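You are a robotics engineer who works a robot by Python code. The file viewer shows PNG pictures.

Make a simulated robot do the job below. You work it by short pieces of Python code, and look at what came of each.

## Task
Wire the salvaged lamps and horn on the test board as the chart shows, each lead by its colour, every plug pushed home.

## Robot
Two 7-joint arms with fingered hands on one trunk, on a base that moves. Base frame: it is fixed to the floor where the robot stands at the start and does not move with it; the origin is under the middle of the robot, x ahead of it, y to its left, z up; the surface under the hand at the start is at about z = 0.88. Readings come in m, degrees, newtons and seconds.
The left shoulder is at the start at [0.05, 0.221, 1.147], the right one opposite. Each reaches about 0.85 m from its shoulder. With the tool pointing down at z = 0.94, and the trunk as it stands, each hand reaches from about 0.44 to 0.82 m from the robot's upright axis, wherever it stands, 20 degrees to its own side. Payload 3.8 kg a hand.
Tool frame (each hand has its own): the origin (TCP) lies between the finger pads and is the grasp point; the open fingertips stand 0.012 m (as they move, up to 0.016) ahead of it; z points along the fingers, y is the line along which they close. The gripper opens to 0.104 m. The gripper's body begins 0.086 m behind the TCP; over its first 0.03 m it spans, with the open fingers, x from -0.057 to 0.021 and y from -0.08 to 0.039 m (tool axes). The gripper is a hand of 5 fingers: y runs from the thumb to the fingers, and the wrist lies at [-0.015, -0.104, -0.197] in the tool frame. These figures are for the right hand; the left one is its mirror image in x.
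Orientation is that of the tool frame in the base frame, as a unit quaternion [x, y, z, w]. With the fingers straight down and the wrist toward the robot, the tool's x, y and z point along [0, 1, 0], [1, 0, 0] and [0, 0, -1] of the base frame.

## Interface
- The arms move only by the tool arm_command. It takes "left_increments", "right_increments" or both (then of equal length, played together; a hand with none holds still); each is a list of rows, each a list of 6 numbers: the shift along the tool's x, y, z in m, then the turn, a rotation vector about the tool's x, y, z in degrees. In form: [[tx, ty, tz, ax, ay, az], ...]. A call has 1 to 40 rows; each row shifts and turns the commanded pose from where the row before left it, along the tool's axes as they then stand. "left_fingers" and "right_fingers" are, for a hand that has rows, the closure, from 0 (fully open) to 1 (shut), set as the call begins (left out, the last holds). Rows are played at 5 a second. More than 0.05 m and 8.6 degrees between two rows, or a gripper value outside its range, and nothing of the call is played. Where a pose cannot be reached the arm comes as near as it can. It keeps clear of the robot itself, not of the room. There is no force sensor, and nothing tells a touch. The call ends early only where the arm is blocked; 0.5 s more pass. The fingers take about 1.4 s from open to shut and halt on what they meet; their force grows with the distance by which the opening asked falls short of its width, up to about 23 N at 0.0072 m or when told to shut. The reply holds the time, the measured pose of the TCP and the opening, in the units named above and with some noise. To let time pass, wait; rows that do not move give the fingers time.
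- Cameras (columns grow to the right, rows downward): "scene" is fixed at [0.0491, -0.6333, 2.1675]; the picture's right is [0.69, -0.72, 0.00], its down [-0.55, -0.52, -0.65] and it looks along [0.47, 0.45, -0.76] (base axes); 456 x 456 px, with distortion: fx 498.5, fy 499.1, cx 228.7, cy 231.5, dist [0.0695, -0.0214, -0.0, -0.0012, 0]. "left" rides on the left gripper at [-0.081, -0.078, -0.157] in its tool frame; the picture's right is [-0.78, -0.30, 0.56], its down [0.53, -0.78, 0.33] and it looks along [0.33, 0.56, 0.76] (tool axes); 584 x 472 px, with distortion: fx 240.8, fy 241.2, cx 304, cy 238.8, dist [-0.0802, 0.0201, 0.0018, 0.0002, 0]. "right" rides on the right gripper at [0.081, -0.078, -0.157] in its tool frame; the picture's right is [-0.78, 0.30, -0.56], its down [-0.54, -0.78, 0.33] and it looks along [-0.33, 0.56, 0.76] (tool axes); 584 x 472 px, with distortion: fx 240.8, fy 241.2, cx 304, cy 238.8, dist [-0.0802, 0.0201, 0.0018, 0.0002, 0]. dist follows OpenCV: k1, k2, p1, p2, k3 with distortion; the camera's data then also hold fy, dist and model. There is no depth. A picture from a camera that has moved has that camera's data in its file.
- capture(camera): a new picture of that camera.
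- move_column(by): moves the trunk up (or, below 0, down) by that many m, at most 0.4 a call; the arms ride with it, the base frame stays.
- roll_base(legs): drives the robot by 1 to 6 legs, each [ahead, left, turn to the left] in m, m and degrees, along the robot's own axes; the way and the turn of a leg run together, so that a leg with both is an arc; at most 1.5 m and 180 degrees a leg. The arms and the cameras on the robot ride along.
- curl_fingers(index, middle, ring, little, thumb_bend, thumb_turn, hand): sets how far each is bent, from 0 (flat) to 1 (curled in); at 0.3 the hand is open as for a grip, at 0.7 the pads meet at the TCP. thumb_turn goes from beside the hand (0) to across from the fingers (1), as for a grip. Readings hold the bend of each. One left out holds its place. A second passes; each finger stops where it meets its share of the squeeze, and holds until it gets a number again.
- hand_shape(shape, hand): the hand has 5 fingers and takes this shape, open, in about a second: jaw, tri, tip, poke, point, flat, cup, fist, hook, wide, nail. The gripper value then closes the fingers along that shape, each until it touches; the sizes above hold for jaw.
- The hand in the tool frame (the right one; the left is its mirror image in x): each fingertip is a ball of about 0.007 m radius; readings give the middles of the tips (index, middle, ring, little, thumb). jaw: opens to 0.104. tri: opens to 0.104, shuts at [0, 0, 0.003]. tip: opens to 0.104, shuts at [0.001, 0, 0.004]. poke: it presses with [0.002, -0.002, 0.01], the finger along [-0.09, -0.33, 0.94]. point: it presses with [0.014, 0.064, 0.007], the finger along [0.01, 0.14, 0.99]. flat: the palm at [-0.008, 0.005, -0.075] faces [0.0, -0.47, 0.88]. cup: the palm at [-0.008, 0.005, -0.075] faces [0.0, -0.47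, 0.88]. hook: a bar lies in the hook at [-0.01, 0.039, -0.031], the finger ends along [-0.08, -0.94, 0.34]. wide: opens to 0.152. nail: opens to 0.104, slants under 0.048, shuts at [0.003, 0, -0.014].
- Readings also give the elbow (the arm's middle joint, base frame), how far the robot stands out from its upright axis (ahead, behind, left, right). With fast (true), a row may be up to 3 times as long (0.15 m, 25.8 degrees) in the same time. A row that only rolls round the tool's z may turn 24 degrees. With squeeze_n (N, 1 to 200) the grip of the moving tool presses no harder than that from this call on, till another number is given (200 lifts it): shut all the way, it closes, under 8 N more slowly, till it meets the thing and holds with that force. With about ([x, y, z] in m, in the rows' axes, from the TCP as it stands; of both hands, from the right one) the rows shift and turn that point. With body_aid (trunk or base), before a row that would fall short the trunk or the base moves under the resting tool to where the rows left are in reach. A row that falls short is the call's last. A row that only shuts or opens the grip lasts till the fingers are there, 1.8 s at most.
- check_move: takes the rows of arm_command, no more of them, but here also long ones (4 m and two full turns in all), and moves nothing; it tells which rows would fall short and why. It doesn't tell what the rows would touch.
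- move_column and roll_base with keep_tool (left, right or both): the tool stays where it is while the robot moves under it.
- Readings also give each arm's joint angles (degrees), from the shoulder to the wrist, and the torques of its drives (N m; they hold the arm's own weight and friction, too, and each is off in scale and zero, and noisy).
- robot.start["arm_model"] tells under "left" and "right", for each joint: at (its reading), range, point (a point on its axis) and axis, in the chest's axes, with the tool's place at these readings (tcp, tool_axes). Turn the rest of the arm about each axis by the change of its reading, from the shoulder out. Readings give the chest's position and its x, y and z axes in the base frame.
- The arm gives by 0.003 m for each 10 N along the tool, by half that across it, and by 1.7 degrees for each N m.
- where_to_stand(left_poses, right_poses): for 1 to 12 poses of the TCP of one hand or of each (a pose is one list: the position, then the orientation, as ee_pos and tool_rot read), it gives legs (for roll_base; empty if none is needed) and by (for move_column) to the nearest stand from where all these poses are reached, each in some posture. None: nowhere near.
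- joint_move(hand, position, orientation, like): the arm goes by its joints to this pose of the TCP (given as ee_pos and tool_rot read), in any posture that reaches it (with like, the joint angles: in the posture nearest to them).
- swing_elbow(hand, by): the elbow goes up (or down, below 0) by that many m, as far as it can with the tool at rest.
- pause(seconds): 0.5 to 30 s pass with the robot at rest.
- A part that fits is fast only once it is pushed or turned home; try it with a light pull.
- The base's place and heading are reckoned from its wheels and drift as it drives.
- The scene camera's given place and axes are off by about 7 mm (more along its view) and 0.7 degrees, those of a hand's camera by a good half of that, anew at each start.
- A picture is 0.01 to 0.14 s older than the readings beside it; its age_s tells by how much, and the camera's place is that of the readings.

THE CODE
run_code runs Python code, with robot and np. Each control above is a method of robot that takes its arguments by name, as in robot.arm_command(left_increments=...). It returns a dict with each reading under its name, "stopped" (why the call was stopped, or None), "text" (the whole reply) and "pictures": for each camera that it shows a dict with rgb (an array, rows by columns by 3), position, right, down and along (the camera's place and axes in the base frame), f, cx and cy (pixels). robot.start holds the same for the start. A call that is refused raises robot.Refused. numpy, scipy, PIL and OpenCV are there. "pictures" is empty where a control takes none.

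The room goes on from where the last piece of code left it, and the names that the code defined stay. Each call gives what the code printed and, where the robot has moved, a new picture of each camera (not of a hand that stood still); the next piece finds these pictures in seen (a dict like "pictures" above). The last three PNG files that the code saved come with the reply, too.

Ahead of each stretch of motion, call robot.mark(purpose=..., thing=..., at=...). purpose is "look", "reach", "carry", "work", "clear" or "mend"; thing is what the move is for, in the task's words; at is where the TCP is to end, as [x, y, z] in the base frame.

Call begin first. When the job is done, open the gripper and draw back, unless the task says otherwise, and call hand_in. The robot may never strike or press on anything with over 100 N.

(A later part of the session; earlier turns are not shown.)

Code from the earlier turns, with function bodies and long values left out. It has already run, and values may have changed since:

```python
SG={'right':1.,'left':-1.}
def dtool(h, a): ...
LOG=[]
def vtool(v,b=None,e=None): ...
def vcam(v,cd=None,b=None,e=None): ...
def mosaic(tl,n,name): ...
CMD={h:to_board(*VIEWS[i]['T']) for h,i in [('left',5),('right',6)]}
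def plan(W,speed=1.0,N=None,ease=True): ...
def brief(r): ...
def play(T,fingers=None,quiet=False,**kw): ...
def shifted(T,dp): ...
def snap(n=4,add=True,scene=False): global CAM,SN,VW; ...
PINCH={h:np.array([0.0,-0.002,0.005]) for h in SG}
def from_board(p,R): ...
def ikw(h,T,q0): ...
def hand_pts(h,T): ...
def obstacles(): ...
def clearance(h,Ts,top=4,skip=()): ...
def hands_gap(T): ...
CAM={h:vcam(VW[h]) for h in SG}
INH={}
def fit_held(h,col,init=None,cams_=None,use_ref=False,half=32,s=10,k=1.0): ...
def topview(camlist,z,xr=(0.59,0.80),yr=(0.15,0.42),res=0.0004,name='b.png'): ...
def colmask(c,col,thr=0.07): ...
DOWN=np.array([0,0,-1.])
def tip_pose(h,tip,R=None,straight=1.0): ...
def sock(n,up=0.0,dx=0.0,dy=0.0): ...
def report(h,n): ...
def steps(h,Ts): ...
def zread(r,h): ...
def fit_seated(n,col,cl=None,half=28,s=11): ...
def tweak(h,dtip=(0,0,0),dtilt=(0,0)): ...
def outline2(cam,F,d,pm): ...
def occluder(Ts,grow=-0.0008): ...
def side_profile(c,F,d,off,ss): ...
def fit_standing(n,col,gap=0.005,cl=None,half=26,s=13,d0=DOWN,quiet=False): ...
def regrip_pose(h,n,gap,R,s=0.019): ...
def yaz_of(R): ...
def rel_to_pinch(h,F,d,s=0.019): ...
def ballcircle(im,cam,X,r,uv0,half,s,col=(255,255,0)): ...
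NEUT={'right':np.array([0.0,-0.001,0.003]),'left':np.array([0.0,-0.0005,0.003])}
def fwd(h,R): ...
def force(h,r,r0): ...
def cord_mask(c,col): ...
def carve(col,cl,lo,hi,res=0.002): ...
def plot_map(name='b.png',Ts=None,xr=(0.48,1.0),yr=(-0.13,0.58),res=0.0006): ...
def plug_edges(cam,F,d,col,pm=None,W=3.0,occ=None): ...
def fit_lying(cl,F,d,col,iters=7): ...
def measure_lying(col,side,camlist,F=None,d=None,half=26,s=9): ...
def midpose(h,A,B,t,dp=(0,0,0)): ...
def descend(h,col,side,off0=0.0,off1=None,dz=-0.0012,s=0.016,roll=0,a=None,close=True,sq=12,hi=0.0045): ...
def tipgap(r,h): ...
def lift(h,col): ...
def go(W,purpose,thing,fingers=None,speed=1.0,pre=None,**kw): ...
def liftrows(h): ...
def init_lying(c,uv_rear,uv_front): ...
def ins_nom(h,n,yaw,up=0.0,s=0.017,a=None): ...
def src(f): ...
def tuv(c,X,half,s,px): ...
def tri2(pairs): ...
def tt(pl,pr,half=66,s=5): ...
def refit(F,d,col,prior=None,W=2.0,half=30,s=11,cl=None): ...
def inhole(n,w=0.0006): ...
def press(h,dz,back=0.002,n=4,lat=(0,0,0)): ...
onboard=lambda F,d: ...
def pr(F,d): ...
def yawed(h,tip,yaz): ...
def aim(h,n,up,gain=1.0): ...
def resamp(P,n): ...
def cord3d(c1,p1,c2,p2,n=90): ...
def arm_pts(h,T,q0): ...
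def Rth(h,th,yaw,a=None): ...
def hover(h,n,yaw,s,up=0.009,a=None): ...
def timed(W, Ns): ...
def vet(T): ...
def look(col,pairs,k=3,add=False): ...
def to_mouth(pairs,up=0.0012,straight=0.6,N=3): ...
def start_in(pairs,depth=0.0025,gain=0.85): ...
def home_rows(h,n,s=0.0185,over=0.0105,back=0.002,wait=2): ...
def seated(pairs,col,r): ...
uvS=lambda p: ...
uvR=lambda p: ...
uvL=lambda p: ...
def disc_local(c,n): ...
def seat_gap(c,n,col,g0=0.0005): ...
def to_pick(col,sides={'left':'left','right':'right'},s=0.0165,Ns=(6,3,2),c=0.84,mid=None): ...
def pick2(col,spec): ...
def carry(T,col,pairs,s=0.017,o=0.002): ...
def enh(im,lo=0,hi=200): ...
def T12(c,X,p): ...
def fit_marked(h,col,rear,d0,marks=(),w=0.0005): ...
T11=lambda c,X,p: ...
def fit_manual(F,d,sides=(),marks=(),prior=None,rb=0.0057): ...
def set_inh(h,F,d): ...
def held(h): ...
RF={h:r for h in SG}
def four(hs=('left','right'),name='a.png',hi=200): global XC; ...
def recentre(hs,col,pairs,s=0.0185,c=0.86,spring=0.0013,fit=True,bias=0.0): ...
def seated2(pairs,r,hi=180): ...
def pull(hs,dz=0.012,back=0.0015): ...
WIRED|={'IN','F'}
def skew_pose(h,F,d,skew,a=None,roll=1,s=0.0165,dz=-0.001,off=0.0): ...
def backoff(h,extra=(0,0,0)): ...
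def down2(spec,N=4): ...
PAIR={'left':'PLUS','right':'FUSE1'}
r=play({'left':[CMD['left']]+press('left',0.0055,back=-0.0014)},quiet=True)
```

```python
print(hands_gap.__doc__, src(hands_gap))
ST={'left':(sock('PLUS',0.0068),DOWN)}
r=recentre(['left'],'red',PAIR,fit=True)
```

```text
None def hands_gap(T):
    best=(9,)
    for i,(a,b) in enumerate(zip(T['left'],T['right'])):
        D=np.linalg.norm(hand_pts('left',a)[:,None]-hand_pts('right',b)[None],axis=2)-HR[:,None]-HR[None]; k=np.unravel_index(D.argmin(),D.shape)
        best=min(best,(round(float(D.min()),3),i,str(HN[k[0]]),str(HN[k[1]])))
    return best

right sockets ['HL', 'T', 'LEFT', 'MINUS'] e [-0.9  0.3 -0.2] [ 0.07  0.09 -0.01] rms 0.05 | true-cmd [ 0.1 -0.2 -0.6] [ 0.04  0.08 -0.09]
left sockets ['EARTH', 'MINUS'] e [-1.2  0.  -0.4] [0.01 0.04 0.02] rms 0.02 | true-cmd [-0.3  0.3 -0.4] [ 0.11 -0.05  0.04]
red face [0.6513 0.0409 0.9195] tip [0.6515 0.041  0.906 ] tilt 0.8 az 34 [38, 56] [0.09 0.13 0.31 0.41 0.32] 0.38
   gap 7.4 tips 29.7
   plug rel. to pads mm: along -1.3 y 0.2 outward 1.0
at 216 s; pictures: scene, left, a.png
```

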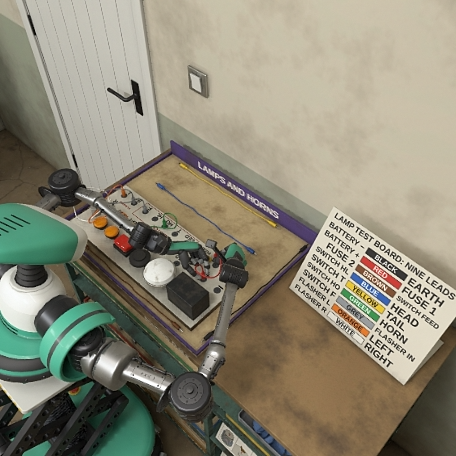

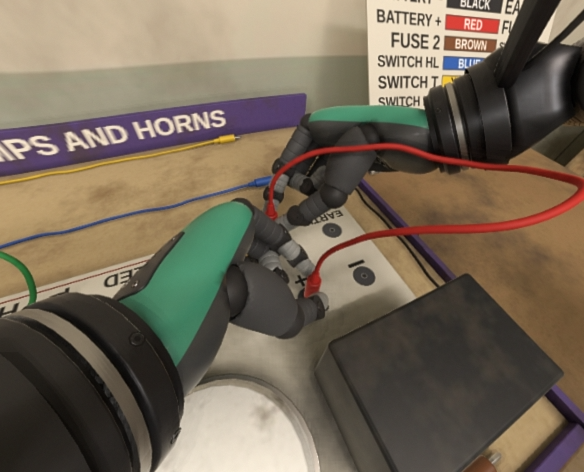

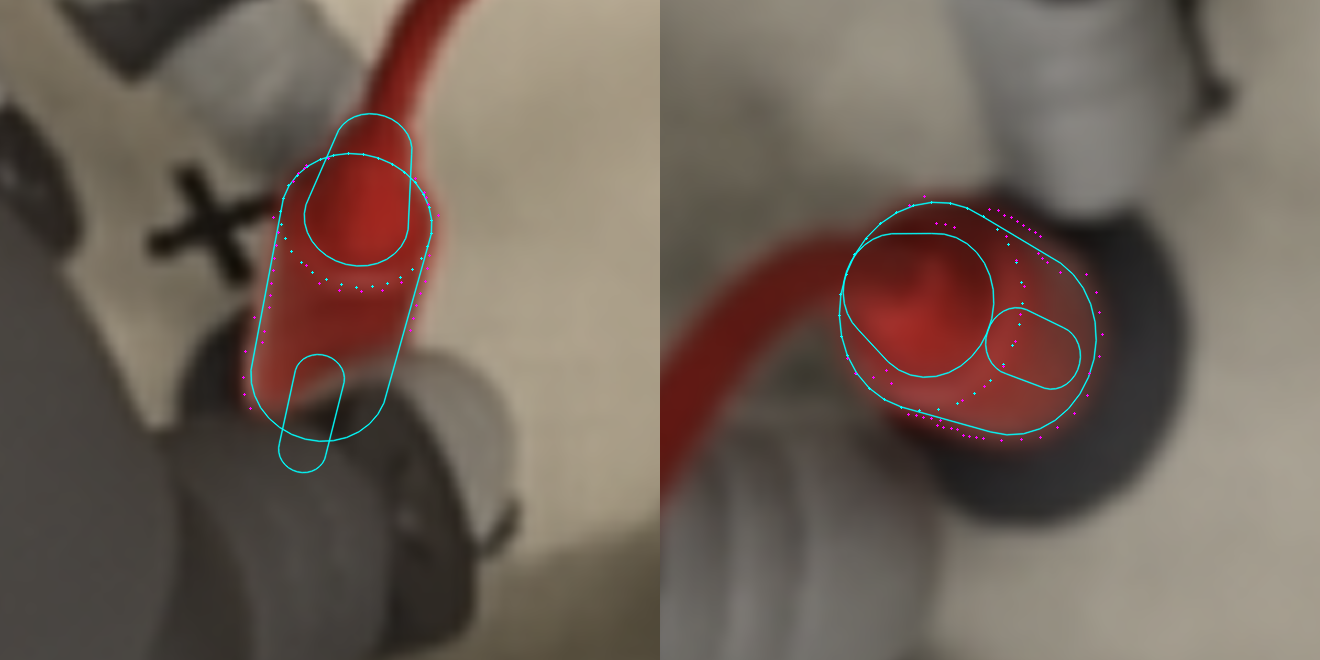

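```python
h='left'
rows=[CMD[h]]+home_rows(h,'PLUS',back=0.0015)
robot.mark(purpose='work',thing='red plug home in battery plus',at=[float(v) for v in from_board(*rows[-1])[0]])
r=play({h:rows},{h:1.0},squeeze_n=20)
seated2({'left':'PLUS'},r)
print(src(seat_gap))
```

```text
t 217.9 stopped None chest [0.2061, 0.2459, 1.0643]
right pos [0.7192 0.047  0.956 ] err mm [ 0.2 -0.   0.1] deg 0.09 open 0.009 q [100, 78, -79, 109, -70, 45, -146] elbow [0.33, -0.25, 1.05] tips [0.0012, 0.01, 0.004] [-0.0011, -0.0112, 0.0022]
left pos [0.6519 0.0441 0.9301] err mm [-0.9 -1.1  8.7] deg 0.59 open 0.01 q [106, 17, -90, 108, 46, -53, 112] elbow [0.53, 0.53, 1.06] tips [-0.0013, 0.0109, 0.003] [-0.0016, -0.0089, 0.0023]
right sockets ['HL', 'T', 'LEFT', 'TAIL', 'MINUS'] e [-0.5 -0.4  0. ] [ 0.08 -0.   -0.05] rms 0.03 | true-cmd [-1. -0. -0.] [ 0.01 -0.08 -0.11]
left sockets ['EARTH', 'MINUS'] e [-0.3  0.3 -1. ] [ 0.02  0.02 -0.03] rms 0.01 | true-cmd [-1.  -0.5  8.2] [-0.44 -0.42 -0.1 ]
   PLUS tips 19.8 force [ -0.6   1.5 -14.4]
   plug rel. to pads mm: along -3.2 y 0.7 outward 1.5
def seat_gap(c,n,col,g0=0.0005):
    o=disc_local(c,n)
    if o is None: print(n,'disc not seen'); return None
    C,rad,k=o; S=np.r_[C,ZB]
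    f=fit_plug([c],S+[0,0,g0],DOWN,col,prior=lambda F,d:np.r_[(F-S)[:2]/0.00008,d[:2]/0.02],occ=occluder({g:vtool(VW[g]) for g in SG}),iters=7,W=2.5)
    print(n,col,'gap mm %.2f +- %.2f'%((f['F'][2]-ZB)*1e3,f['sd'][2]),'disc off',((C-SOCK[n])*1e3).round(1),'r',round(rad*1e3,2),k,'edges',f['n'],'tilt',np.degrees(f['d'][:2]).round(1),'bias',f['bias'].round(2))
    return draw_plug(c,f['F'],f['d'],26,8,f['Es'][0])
at 218 s; pictures: scene, left, a.png
```

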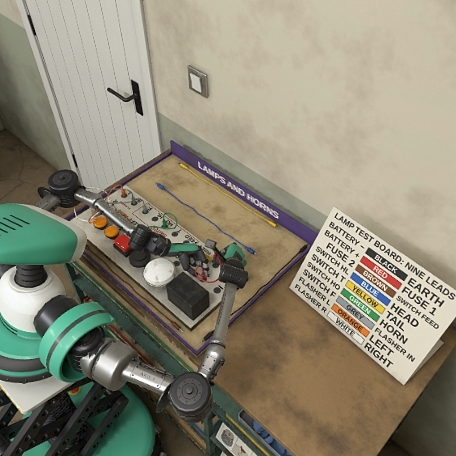

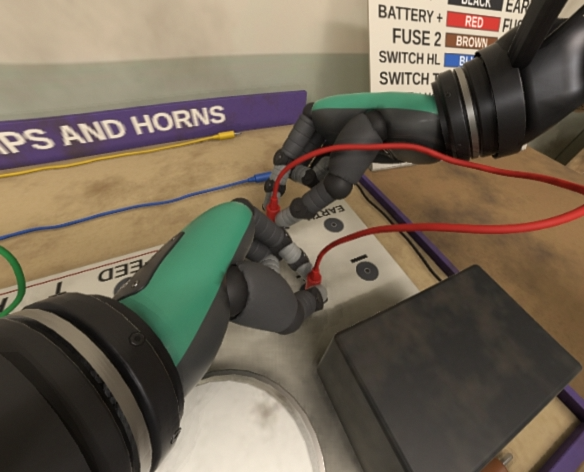

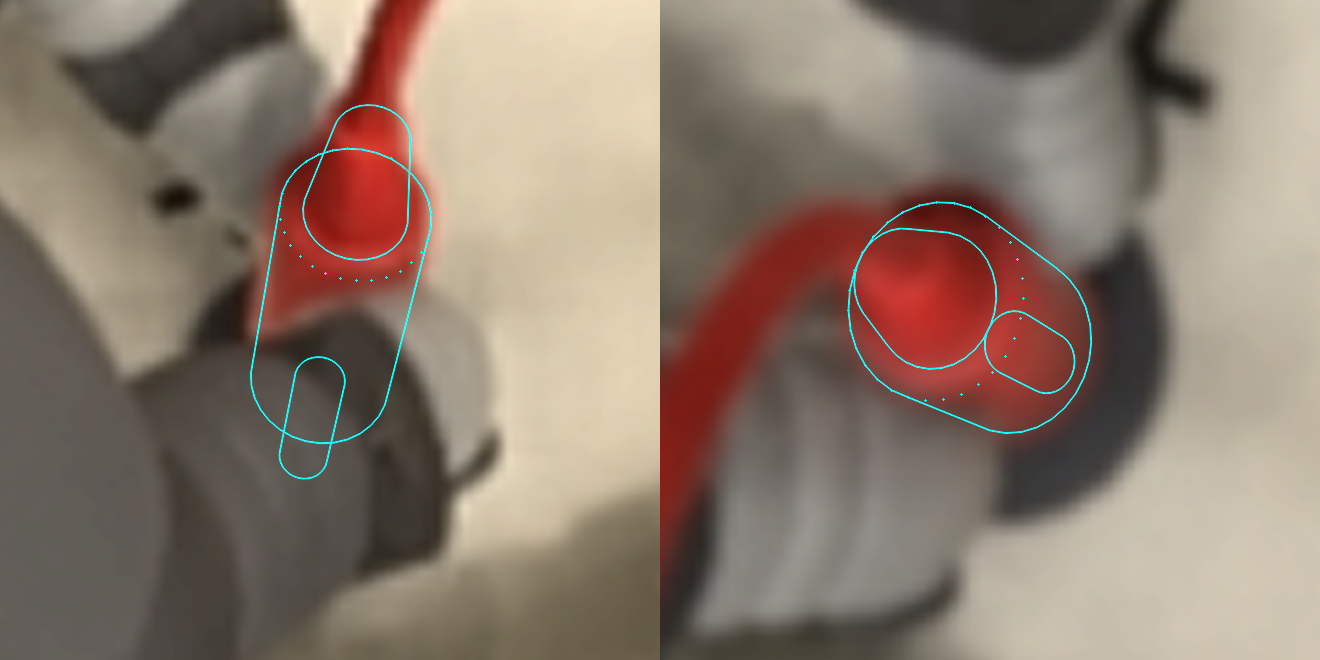

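```python
robot.mark(purpose='work',thing='light pull on red plug in battery plus',at=[float(v) for v in from_board(*shifted(CMD['left'],[0,0,0.014]))[0]])
r=pull(['left'],0.014,0.001)
seated2({'left':'PLUS'},r)
brief(r)
tl=fit_held('right','red',use_ref=True,k=3,half=30,s=11); report('right','FUSE1'); mosaic(tl,2,'b.png')
```

```text
right sockets ['HL', 'T', 'LEFT', 'TAIL', 'MINUS'] e [-0.6 -0.2 -0.8] [ 0.04 -0.08 -0.03] rms 0.05 | true-cmd [-0.  -0.6 -0.3] [ 0.07 -0.07 -0.1 ]
left sockets ['EARTH', 'MINUS'] e [ 0.5 -0.6 -0.5] [0.01 0.05 0.01] rms 0.03 | true-cmd [-0.5 -0.3 -3.2] [ 0.16  0.16 -0.02]
   PLUS tips 20.5 force [ 2.2 -0.1  4.4]
   plug rel. to pads mm: along -0.6 y 0.2 outward 0.9
t 218.9 stopped None chest [0.2076, 0.2458, 1.0629]
right pos [0.7201 0.0465 0.9559] err mm [ 1.1 -0.5  0. ] deg 0.06 open 0.009 q [101, 78, -79, 110, -70, 46, -146] elbow [0.33, -0.25, 1.05] tips [0.0012, 0.01, 0.004] [-0.0009, -0.0107, 0.0014]
left pos [0.6519 0.0449 0.932 ] err mm [-0.7  0.6 -3.4] deg 0.11 open 0.0099 q [106, 17, -89, 107, 48, -54, 112] elbow [0.53, 0.53, 1.06] tips [-0.0013, 0.0109, 0.003] [-0.0003, -0.0095, 0.0019]
right red tip [0.7149 0.0516 0.9215] tilt xy deg [-2.3  0.6] | in hand: s 16.9 y -0.3 n 1.7 piv 1.1 yaw -2.1 | n [30, 26] sd [0.7 0.5 0.3 1.1 1.6] rms 0.42
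    right FUSE1 tip - hole mm [-1.8  0.2  9.5] tilt [-2.3  0.6]
at 219 s; pictures: scene, a.png, b.png
```

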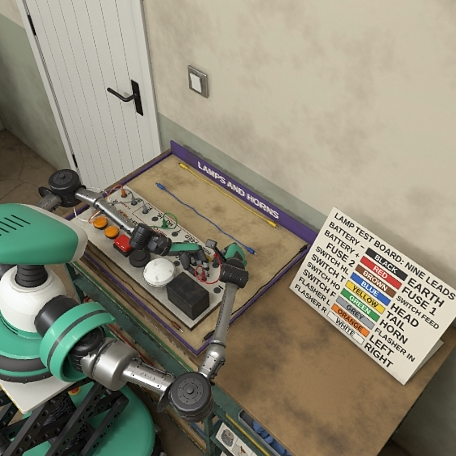

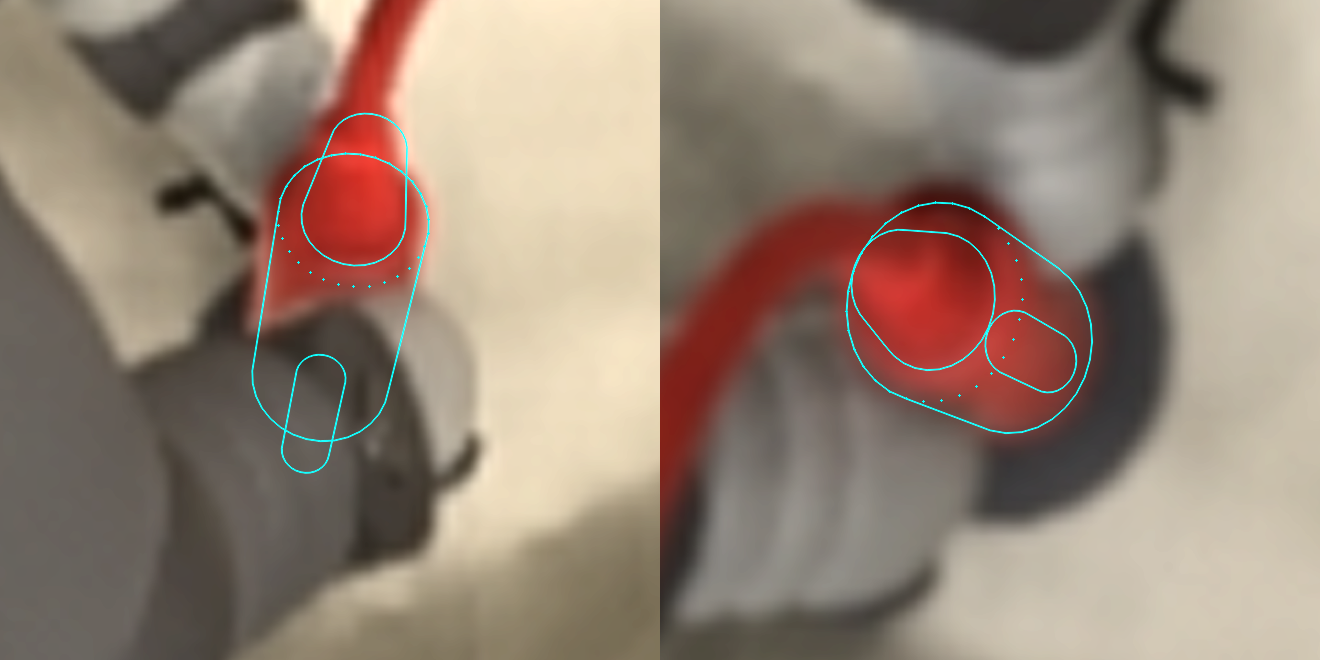

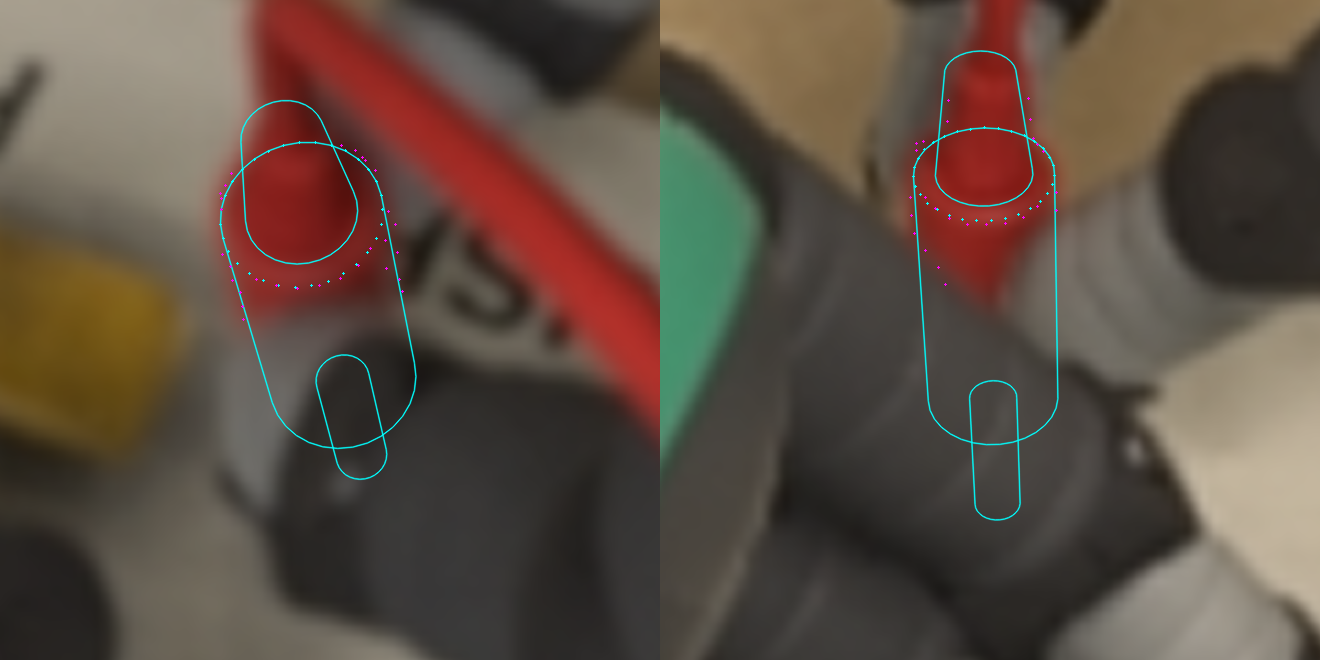

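```python
WIRED.add('PLUS') if isinstance(WIRED,set) else WIRED.update({'PLUS':'red'})
print(WIRED)
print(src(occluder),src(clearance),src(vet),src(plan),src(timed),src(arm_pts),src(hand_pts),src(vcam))
print(CAM['left']['position'],CAM['right']['position'])
```

```text
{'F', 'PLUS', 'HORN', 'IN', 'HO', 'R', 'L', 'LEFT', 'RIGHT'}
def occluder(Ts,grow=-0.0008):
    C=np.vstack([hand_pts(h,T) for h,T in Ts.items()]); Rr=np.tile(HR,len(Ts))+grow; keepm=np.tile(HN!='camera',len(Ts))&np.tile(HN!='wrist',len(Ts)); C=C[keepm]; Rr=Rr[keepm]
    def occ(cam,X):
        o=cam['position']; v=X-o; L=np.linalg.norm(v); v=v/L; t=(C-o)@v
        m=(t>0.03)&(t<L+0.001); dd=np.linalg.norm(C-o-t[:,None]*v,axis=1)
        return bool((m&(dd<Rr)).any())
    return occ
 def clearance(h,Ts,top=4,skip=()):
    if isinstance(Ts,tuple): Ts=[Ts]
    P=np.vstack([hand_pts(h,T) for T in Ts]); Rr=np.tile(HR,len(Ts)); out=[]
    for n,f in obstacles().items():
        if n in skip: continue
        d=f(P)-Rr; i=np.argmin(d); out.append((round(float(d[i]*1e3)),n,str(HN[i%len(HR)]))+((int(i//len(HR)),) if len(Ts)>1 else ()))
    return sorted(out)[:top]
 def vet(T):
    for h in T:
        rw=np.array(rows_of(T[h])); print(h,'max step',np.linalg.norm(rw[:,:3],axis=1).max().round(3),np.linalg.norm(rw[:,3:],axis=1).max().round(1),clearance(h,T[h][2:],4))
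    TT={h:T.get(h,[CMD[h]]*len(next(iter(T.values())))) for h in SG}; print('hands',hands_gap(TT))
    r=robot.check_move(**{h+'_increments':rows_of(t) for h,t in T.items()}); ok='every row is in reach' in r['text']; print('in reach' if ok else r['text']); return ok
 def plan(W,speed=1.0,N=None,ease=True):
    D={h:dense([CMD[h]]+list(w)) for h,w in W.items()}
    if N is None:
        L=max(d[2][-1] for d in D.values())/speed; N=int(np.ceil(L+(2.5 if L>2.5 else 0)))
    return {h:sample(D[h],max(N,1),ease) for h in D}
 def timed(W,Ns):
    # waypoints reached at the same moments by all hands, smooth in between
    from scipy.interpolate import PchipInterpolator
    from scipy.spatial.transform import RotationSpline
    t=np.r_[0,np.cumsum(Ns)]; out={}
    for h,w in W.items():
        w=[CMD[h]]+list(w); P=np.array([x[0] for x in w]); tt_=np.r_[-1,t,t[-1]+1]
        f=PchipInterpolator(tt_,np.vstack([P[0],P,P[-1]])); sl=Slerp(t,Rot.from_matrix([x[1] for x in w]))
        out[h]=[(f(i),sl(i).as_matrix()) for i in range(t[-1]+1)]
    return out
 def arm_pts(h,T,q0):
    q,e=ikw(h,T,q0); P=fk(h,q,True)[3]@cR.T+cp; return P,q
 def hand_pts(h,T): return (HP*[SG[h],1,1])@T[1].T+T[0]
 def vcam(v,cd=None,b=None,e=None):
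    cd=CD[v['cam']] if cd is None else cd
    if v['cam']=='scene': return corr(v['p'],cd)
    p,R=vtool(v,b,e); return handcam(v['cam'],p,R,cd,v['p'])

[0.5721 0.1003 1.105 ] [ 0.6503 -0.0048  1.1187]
at 219 s; pictures: none, as the robot has not moved
```

```python
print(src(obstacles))
pl,Rl=CMD['left']; camt=Rl.T@(CAM['left']['position']-vtool(VW['left'])[0])
pts=[sock('FUSE1',z)+[dx,0,0] for z in (0.001,0.008,0.016,0.025,0.035) for dx in (-0.004,0,0.004)]
for dx in (-0.03,-0.015,0,0.015):
  for dy in (0.03,0.06,0.09,0.12):
    for dz in (0.02,0.04,0.07):
        T=(pl+[dx,dy,dz],Rl); cam={'position':T[0]+Rl@camt}
        o=occluder({'left':T},grow=0.002)
        print(dx,dy,dz,sum(not o(cam,X) for X in pts),clearance('left',T,2),end=' | ')
    print()
```

```text
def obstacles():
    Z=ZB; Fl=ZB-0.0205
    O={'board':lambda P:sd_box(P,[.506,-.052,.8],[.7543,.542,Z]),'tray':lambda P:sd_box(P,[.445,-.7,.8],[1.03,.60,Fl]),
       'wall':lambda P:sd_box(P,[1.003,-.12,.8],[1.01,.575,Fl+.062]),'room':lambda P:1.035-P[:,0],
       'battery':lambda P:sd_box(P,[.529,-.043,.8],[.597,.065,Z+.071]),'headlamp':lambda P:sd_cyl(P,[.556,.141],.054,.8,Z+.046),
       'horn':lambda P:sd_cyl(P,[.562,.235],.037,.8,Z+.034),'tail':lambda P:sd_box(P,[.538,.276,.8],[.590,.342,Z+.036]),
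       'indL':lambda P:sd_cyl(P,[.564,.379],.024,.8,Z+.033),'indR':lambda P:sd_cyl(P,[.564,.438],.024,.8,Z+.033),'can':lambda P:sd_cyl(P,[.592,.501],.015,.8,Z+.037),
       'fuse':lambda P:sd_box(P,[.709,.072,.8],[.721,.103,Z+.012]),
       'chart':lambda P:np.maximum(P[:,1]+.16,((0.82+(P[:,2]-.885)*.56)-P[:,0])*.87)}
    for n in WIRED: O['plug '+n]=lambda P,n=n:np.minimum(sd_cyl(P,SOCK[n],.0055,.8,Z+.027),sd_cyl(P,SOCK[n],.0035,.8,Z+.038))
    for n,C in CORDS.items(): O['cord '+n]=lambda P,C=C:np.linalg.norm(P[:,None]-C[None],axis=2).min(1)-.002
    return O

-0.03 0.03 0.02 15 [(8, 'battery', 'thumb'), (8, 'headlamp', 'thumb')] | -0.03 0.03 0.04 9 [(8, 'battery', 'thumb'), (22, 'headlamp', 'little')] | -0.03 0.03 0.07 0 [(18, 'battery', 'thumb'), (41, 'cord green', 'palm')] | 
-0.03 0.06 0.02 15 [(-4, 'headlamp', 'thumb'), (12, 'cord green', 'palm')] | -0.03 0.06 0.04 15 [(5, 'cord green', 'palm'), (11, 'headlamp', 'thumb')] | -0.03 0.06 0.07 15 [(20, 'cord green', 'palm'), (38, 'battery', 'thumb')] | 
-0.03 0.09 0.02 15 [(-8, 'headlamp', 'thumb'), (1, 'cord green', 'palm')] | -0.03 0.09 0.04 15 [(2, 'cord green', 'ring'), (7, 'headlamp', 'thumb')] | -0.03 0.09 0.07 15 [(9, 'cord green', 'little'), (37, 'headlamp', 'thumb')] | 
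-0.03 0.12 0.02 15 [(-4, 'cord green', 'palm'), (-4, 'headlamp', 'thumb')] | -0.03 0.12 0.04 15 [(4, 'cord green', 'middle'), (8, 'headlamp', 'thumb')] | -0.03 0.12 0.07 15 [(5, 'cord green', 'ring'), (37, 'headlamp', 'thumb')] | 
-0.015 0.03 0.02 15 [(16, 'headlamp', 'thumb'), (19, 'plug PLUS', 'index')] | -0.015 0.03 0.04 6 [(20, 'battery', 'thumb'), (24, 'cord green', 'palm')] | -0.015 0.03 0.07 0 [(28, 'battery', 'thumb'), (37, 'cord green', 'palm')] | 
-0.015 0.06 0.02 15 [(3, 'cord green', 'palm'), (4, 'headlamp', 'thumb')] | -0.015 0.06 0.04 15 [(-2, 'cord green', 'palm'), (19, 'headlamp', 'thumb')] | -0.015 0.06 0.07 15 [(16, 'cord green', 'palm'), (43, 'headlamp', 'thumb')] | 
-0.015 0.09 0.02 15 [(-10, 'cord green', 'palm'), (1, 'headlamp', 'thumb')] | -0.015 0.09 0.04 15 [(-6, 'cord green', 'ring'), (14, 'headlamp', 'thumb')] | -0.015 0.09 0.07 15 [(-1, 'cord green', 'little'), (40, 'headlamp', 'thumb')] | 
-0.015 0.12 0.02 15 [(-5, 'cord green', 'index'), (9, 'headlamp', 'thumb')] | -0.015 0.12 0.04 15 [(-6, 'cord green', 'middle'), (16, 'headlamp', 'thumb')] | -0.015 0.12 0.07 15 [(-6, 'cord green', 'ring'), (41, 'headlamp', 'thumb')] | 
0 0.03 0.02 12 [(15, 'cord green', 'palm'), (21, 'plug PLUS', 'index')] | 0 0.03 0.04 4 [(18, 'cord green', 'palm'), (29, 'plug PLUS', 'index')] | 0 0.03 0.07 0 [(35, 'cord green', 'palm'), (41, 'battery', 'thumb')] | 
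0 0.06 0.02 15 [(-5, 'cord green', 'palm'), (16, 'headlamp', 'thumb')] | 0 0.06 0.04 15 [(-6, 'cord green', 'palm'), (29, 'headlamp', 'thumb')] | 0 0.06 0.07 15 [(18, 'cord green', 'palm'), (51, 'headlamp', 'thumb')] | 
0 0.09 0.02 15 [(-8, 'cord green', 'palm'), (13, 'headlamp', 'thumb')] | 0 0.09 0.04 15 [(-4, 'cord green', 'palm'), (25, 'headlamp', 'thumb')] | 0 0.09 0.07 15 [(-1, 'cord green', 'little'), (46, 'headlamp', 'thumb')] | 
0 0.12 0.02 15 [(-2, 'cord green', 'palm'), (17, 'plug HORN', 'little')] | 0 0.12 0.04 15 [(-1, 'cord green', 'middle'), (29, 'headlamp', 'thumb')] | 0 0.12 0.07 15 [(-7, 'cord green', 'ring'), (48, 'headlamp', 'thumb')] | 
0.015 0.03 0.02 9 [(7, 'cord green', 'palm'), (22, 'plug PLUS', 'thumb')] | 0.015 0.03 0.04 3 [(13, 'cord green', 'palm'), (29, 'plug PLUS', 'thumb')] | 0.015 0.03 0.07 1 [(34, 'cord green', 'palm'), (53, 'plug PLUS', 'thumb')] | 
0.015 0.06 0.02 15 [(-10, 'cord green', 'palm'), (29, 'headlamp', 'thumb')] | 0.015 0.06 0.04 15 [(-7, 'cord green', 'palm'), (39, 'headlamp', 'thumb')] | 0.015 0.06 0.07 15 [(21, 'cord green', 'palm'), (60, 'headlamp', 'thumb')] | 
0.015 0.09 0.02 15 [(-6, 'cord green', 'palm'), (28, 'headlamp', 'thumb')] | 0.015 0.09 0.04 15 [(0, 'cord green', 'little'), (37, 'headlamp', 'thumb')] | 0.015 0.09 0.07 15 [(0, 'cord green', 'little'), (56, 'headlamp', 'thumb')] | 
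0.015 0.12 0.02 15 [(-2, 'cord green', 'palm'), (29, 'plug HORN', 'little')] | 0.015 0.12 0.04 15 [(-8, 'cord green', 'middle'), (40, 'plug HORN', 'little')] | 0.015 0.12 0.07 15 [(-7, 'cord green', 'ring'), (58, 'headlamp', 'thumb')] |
at 219 s; pictures: none, as the robot has not moved
```

```python
h='left'; P=CMD[h]; b=-fwd(h,P[1])
rows=[P,shifted(P,[0,0,-0.001]),shifted(P,b*0.010+[0,0,0.005]),shifted(P,[-0.009,0.026,0.016]),shifted(P,[-0.017,0.040,0.024])]
print(clearance(h,rows[3:],3))
robot.mark(purpose='clear',thing='red plug in battery plus',at=[float(v) for v in from_board(*rows[-1])[0]])
r=play({h:rows},{h:0.85})
E=look('red',{'right':'FUSE1'},k=5)
t=seat_gap(CAM['right'],'PLUS','red'); t2=seat_gap(CAM['left'],'PLUS','red'); mosaic([x for x in (t,t2) if x is not None],2,'b.png')
```

```text
[(13, 'headlamp', 'thumb', 1), (15, 'plug PLUS', 'index', 0), (17, 'cord green', 'palm', 1)]
t 220.5 stopped None chest [0.2076, 0.2458, 1.0632]
right pos [0.72   0.0472 0.9553] err mm [ 1.   0.2 -0.6] deg 0.06 open 0.009 q [100, 78, -79, 109, -70, 45, -146] elbow [0.33, -0.25, 1.05] tips [0.0012, 0.01, 0.004] [-0.0009, -0.0107, 0.0014]
left pos [0.6361 0.0839 0.9596] err mm [ 0.4 -0.4  0.2] deg 0.19 open 0.0142 q [110, 25, -88, 116, 52, -56, 111] elbow [0.52, 0.56, 1.08] tips [-0.0014, 0.0141, 0.0042] [0.0004, -0.0164, 0.003]
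right sockets ['HL', 'T', 'FEED', 'FUSE2', 'PLUS', 'MINUS'] e [-0.8 -0.2 -0.1] [-0.01 -0.01 -0.02] rms 0.17 | true-cmd [ 0.1 -0.5 -0.7] [-0.    0.01 -0.11]
left sockets ['EARTH', 'PLUS', 'MINUS'] e [-0.8 -0.1 -0.4] [-0.09  0.06  0.  ] rms 0.08 | true-cmd [ 0.1 -0.3 -0.7] [ 0.01 -0.04  0.06]
right red tip [0.7174 0.055  0.9206] tilt xy deg [1.1 5.1] | in hand: s 17.5 y 0.3 n 2.4 piv 5.4 yaw 1.9 | n [33, 42] sd [0.2 0.2 0.3 0.5 0.6] rms 0.32
    right FUSE1 tip - hole mm [0.8 3.6 8.5] tilt [1.1 5.1]
PLUS red gap mm 3.50 +- 0.74 disc off [-0.  -0.1] r 10.91 47 edges [53] tilt [-1.  -0.6] bias [0.94]
PLUS red gap mm 0.66 +- 0.37 disc off [-0.1 -0. ] r 11.05 51 edges [54] tilt [ 0.  -1.7] bias [0.31]
at 221 s; pictures: scene, left, a.png, b.png
```

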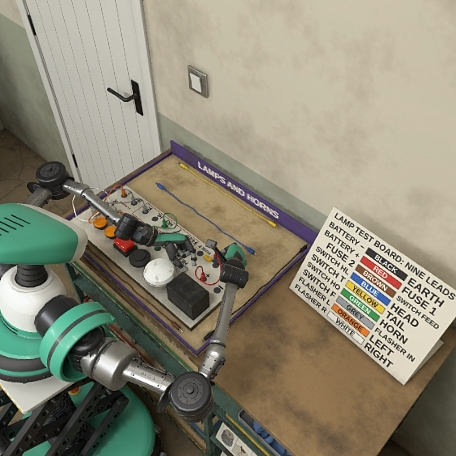

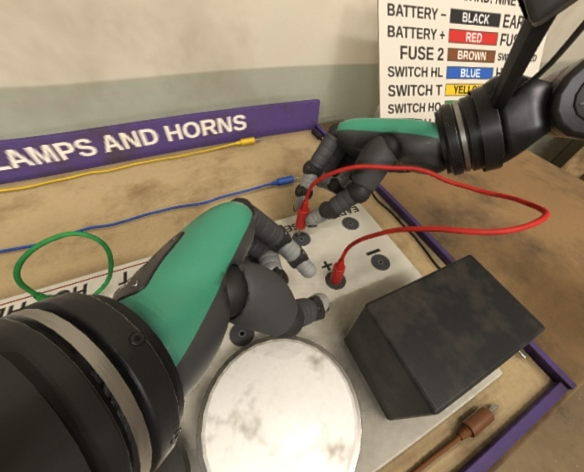

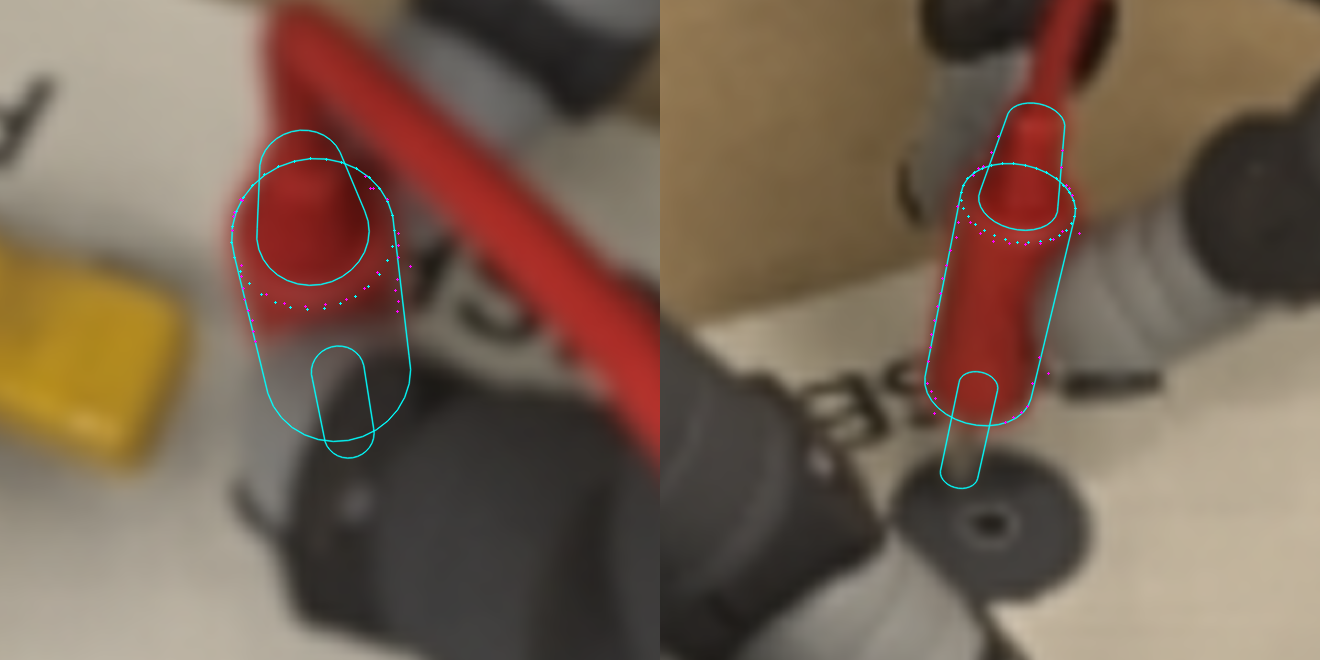

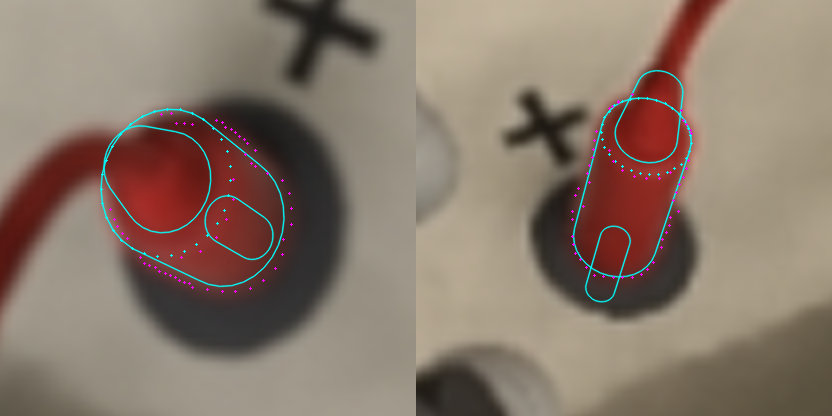

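```python
PR={'right':'FUSE1'}
robot.mark(purpose='carry',thing='red plug to FUSE 1',at=[float(v) for v in from_board(*tip_pose('right',sock('FUSE1',0.001),R=vtool(VW['right'])[1],straight=0.6))[0]])
r=to_mouth(PR)
brief(r)
E=look('red',PR)
```

```text
t 221.5 stopped None chest [0.2074, 0.246, 1.0632]
right pos [0.7193 0.0446 0.9491] err mm [ 0.7 -0.5  0.4] deg 0.2 open 0.009 q [101, 77, -80, 109, -73, 48, -144] elbow [0.34, -0.26, 1.05] tips [0.0012, 0.01, 0.004] [-0.0009, -0.0107, 0.0014]
left pos [0.6359 0.084  0.9597] err mm [ 0.2 -0.3  0.3] deg 0.19 open 0.0154 q [110, 25, -88, 116, 52, -56, 111] elbow [0.52, 0.56, 1.08] tips [-0.0008, 0.0153, 0.0044] [0.0004, -0.0164, 0.003]
right sockets ['HL', 'T', 'FEED', 'FUSE2', 'PLUS', 'MINUS'] e [ 0.1 -0.4 -0.3] [ 0.07 -0.05 -0.07] rms 0.15 | true-cmd [ 1.  -0.7 -0.3] [ 0.03  0.08 -0.12]
left sockets ['EARTH', 'PLUS', 'MINUS'] e [-0.7 -0.1 -0.3] [-0.08  0.05 -0.02] rms 0.07 | true-cmd [-0.  -0.2 -0.5] [ 0.02 -0.05  0.02]
right red tip [0.7174 0.0512 0.9135] tilt xy deg [0.2 2.4] | in hand: s 17.5 y 0.3 n 2.5 piv 5.7 yaw 1.7 | n [31, 44] sd [0.2 0.2 0.3 0.5 0.7] rms 0.34
    right FUSE1 tip - hole mm [ 0.8 -0.2  1.4] tilt [0.2 2.4]
at 222 s; pictures: scene, right, a.png
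```

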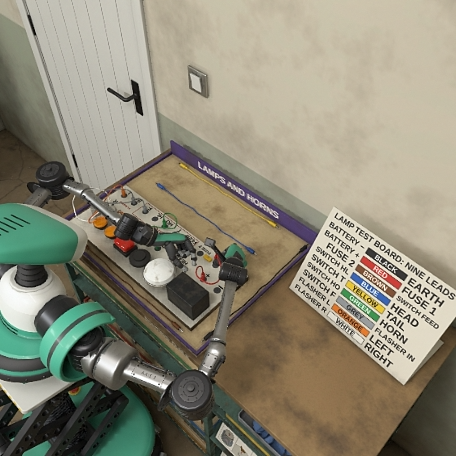

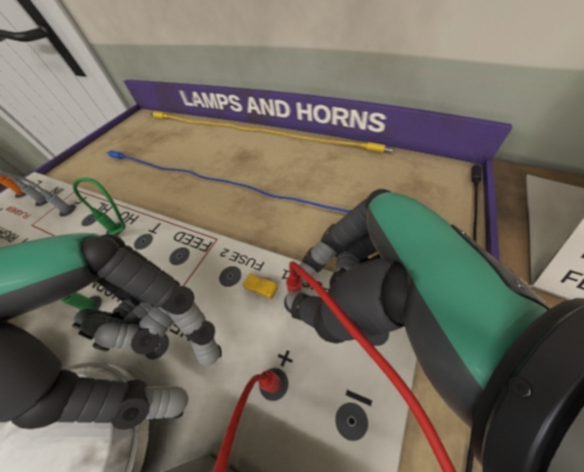

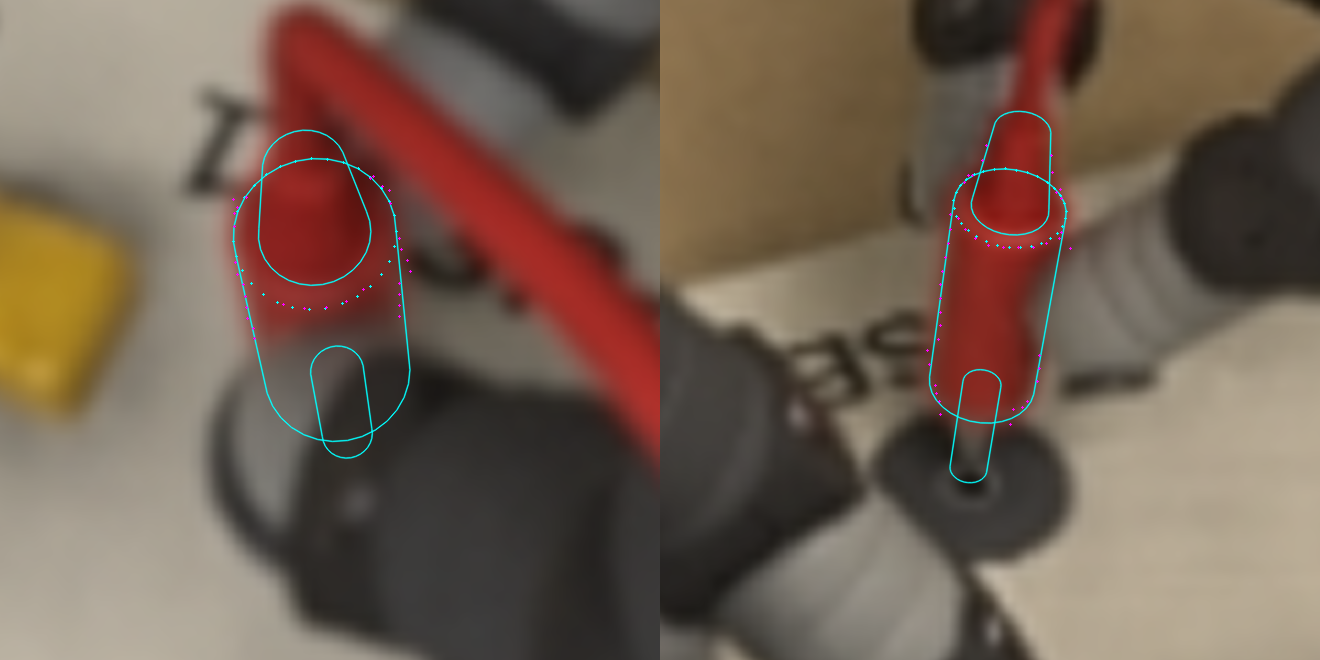

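```python
RF['right']=LOG[-1]
robot.mark(purpose='work',thing='red plug into FUSE 1',at=[float(v) for v in from_board(*shifted(CMD['right'],[0,0,-0.009]))[0]])
r=start_in(PR,depth=0.003)
E=look('red',PR)
```

```text
{'right': ([-2.0, -0.8, -0.2], 21.0)}
right sockets ['HL', 'T', 'FEED', 'FUSE2', 'PLUS', 'MINUS'] e [-0.1 -0.1  0.4] [-0.03 -0.03 -0.05] rms 0.16 | true-cmd [ 0.1 -0.4  0.4] [ 0.03 -0.03 -0.13]
left sockets ['EARTH', 'PLUS', 'MINUS'] e [-0.7 -0.1 -0.4] [-0.08  0.06 -0.02] rms 0.07 | true-cmd [-0.  -0.3 -0.5] [ 0.02 -0.05  0.03]
right red tip [0.7158 0.0519 0.9096] tilt xy deg [0.1 2.7] | in hand: s 17.7 y 0.3 n 2.6 piv 6.0 yaw 1.5 | n [30, 42] sd [0.2 0.2 0.3 0.5 0.6] rms 0.36
    right FUSE1 tip - hole mm [-0.9  0.6 -2.5] tilt [0.1 2.7]
at 223 s; pictures: scene, right, a.png
```

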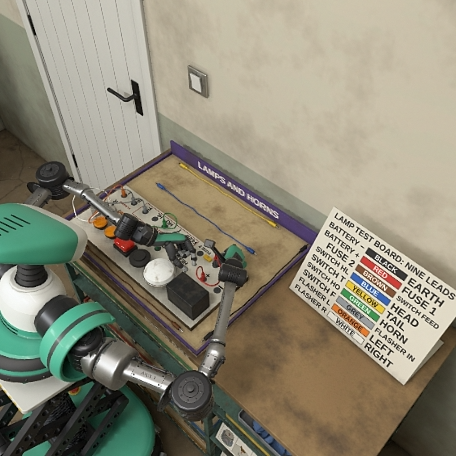

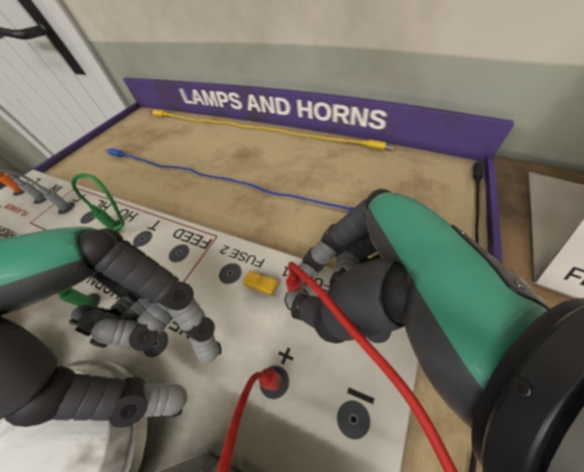

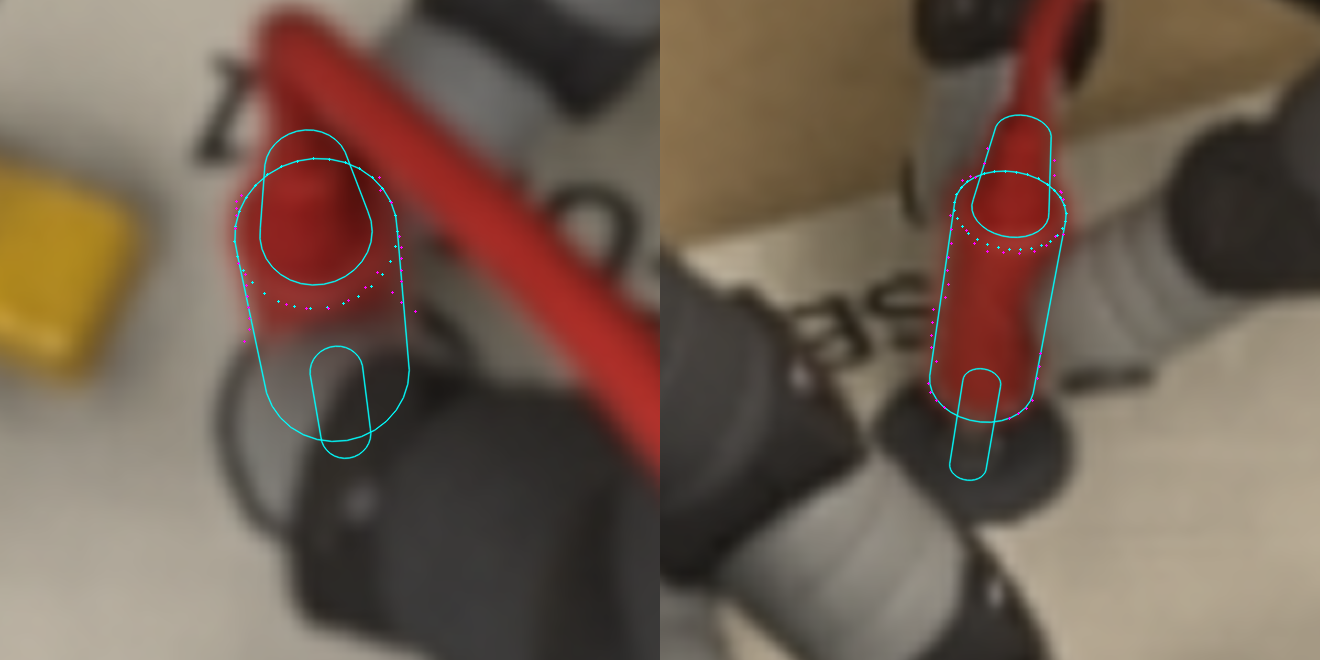

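```python
r=play({'right':[CMD['right']]+press('right',0.0055,back=-0.0012,lat=(0.0005,0,0))},quiet=True)
print(force('right',r,RF['right']),tipgap(r,'right'))
E=look('red',PR)
```

```text
(array([-1.5,  1.2, -0.4]), array([-0.1,  0.1,  0. ,  0.1, -0. , -0.2, -0. ])) 13.3
right sockets ['F', 'T', 'FEED', 'FUSE2', 'PLUS', 'MINUS'] e [-0.3  0.5 -0.4] [ 0.04 -0.04  0.01] rms 0.17 | true-cmd [ 0.3 -2.3  0.4] [ 0.04  0.03 -0.09]
left sockets ['EARTH', 'PLUS', 'MINUS'] e [-0.5 -0.1 -0.5] [-0.08  0.05 -0.06] rms 0.08 | true-cmd [ 0.1 -0.5 -0.6] [ 0.02 -0.05 -0.01]
right red tip [0.721  0.0487 0.8997] tilt xy deg [ 0.7 -7.5] | in hand: s 22.1 y 4.9 n 5.5 piv -4.2 yaw 1.2 | n [13, 50] sd [0.3 0.2 0.4 0.6 0.7] rms 0.36
    right FUSE1 tip - hole mm [  4.3  -2.6 -12.4] tilt [ 0.7 -7.5]
at 224 s; pictures: scene, right, a.png
```

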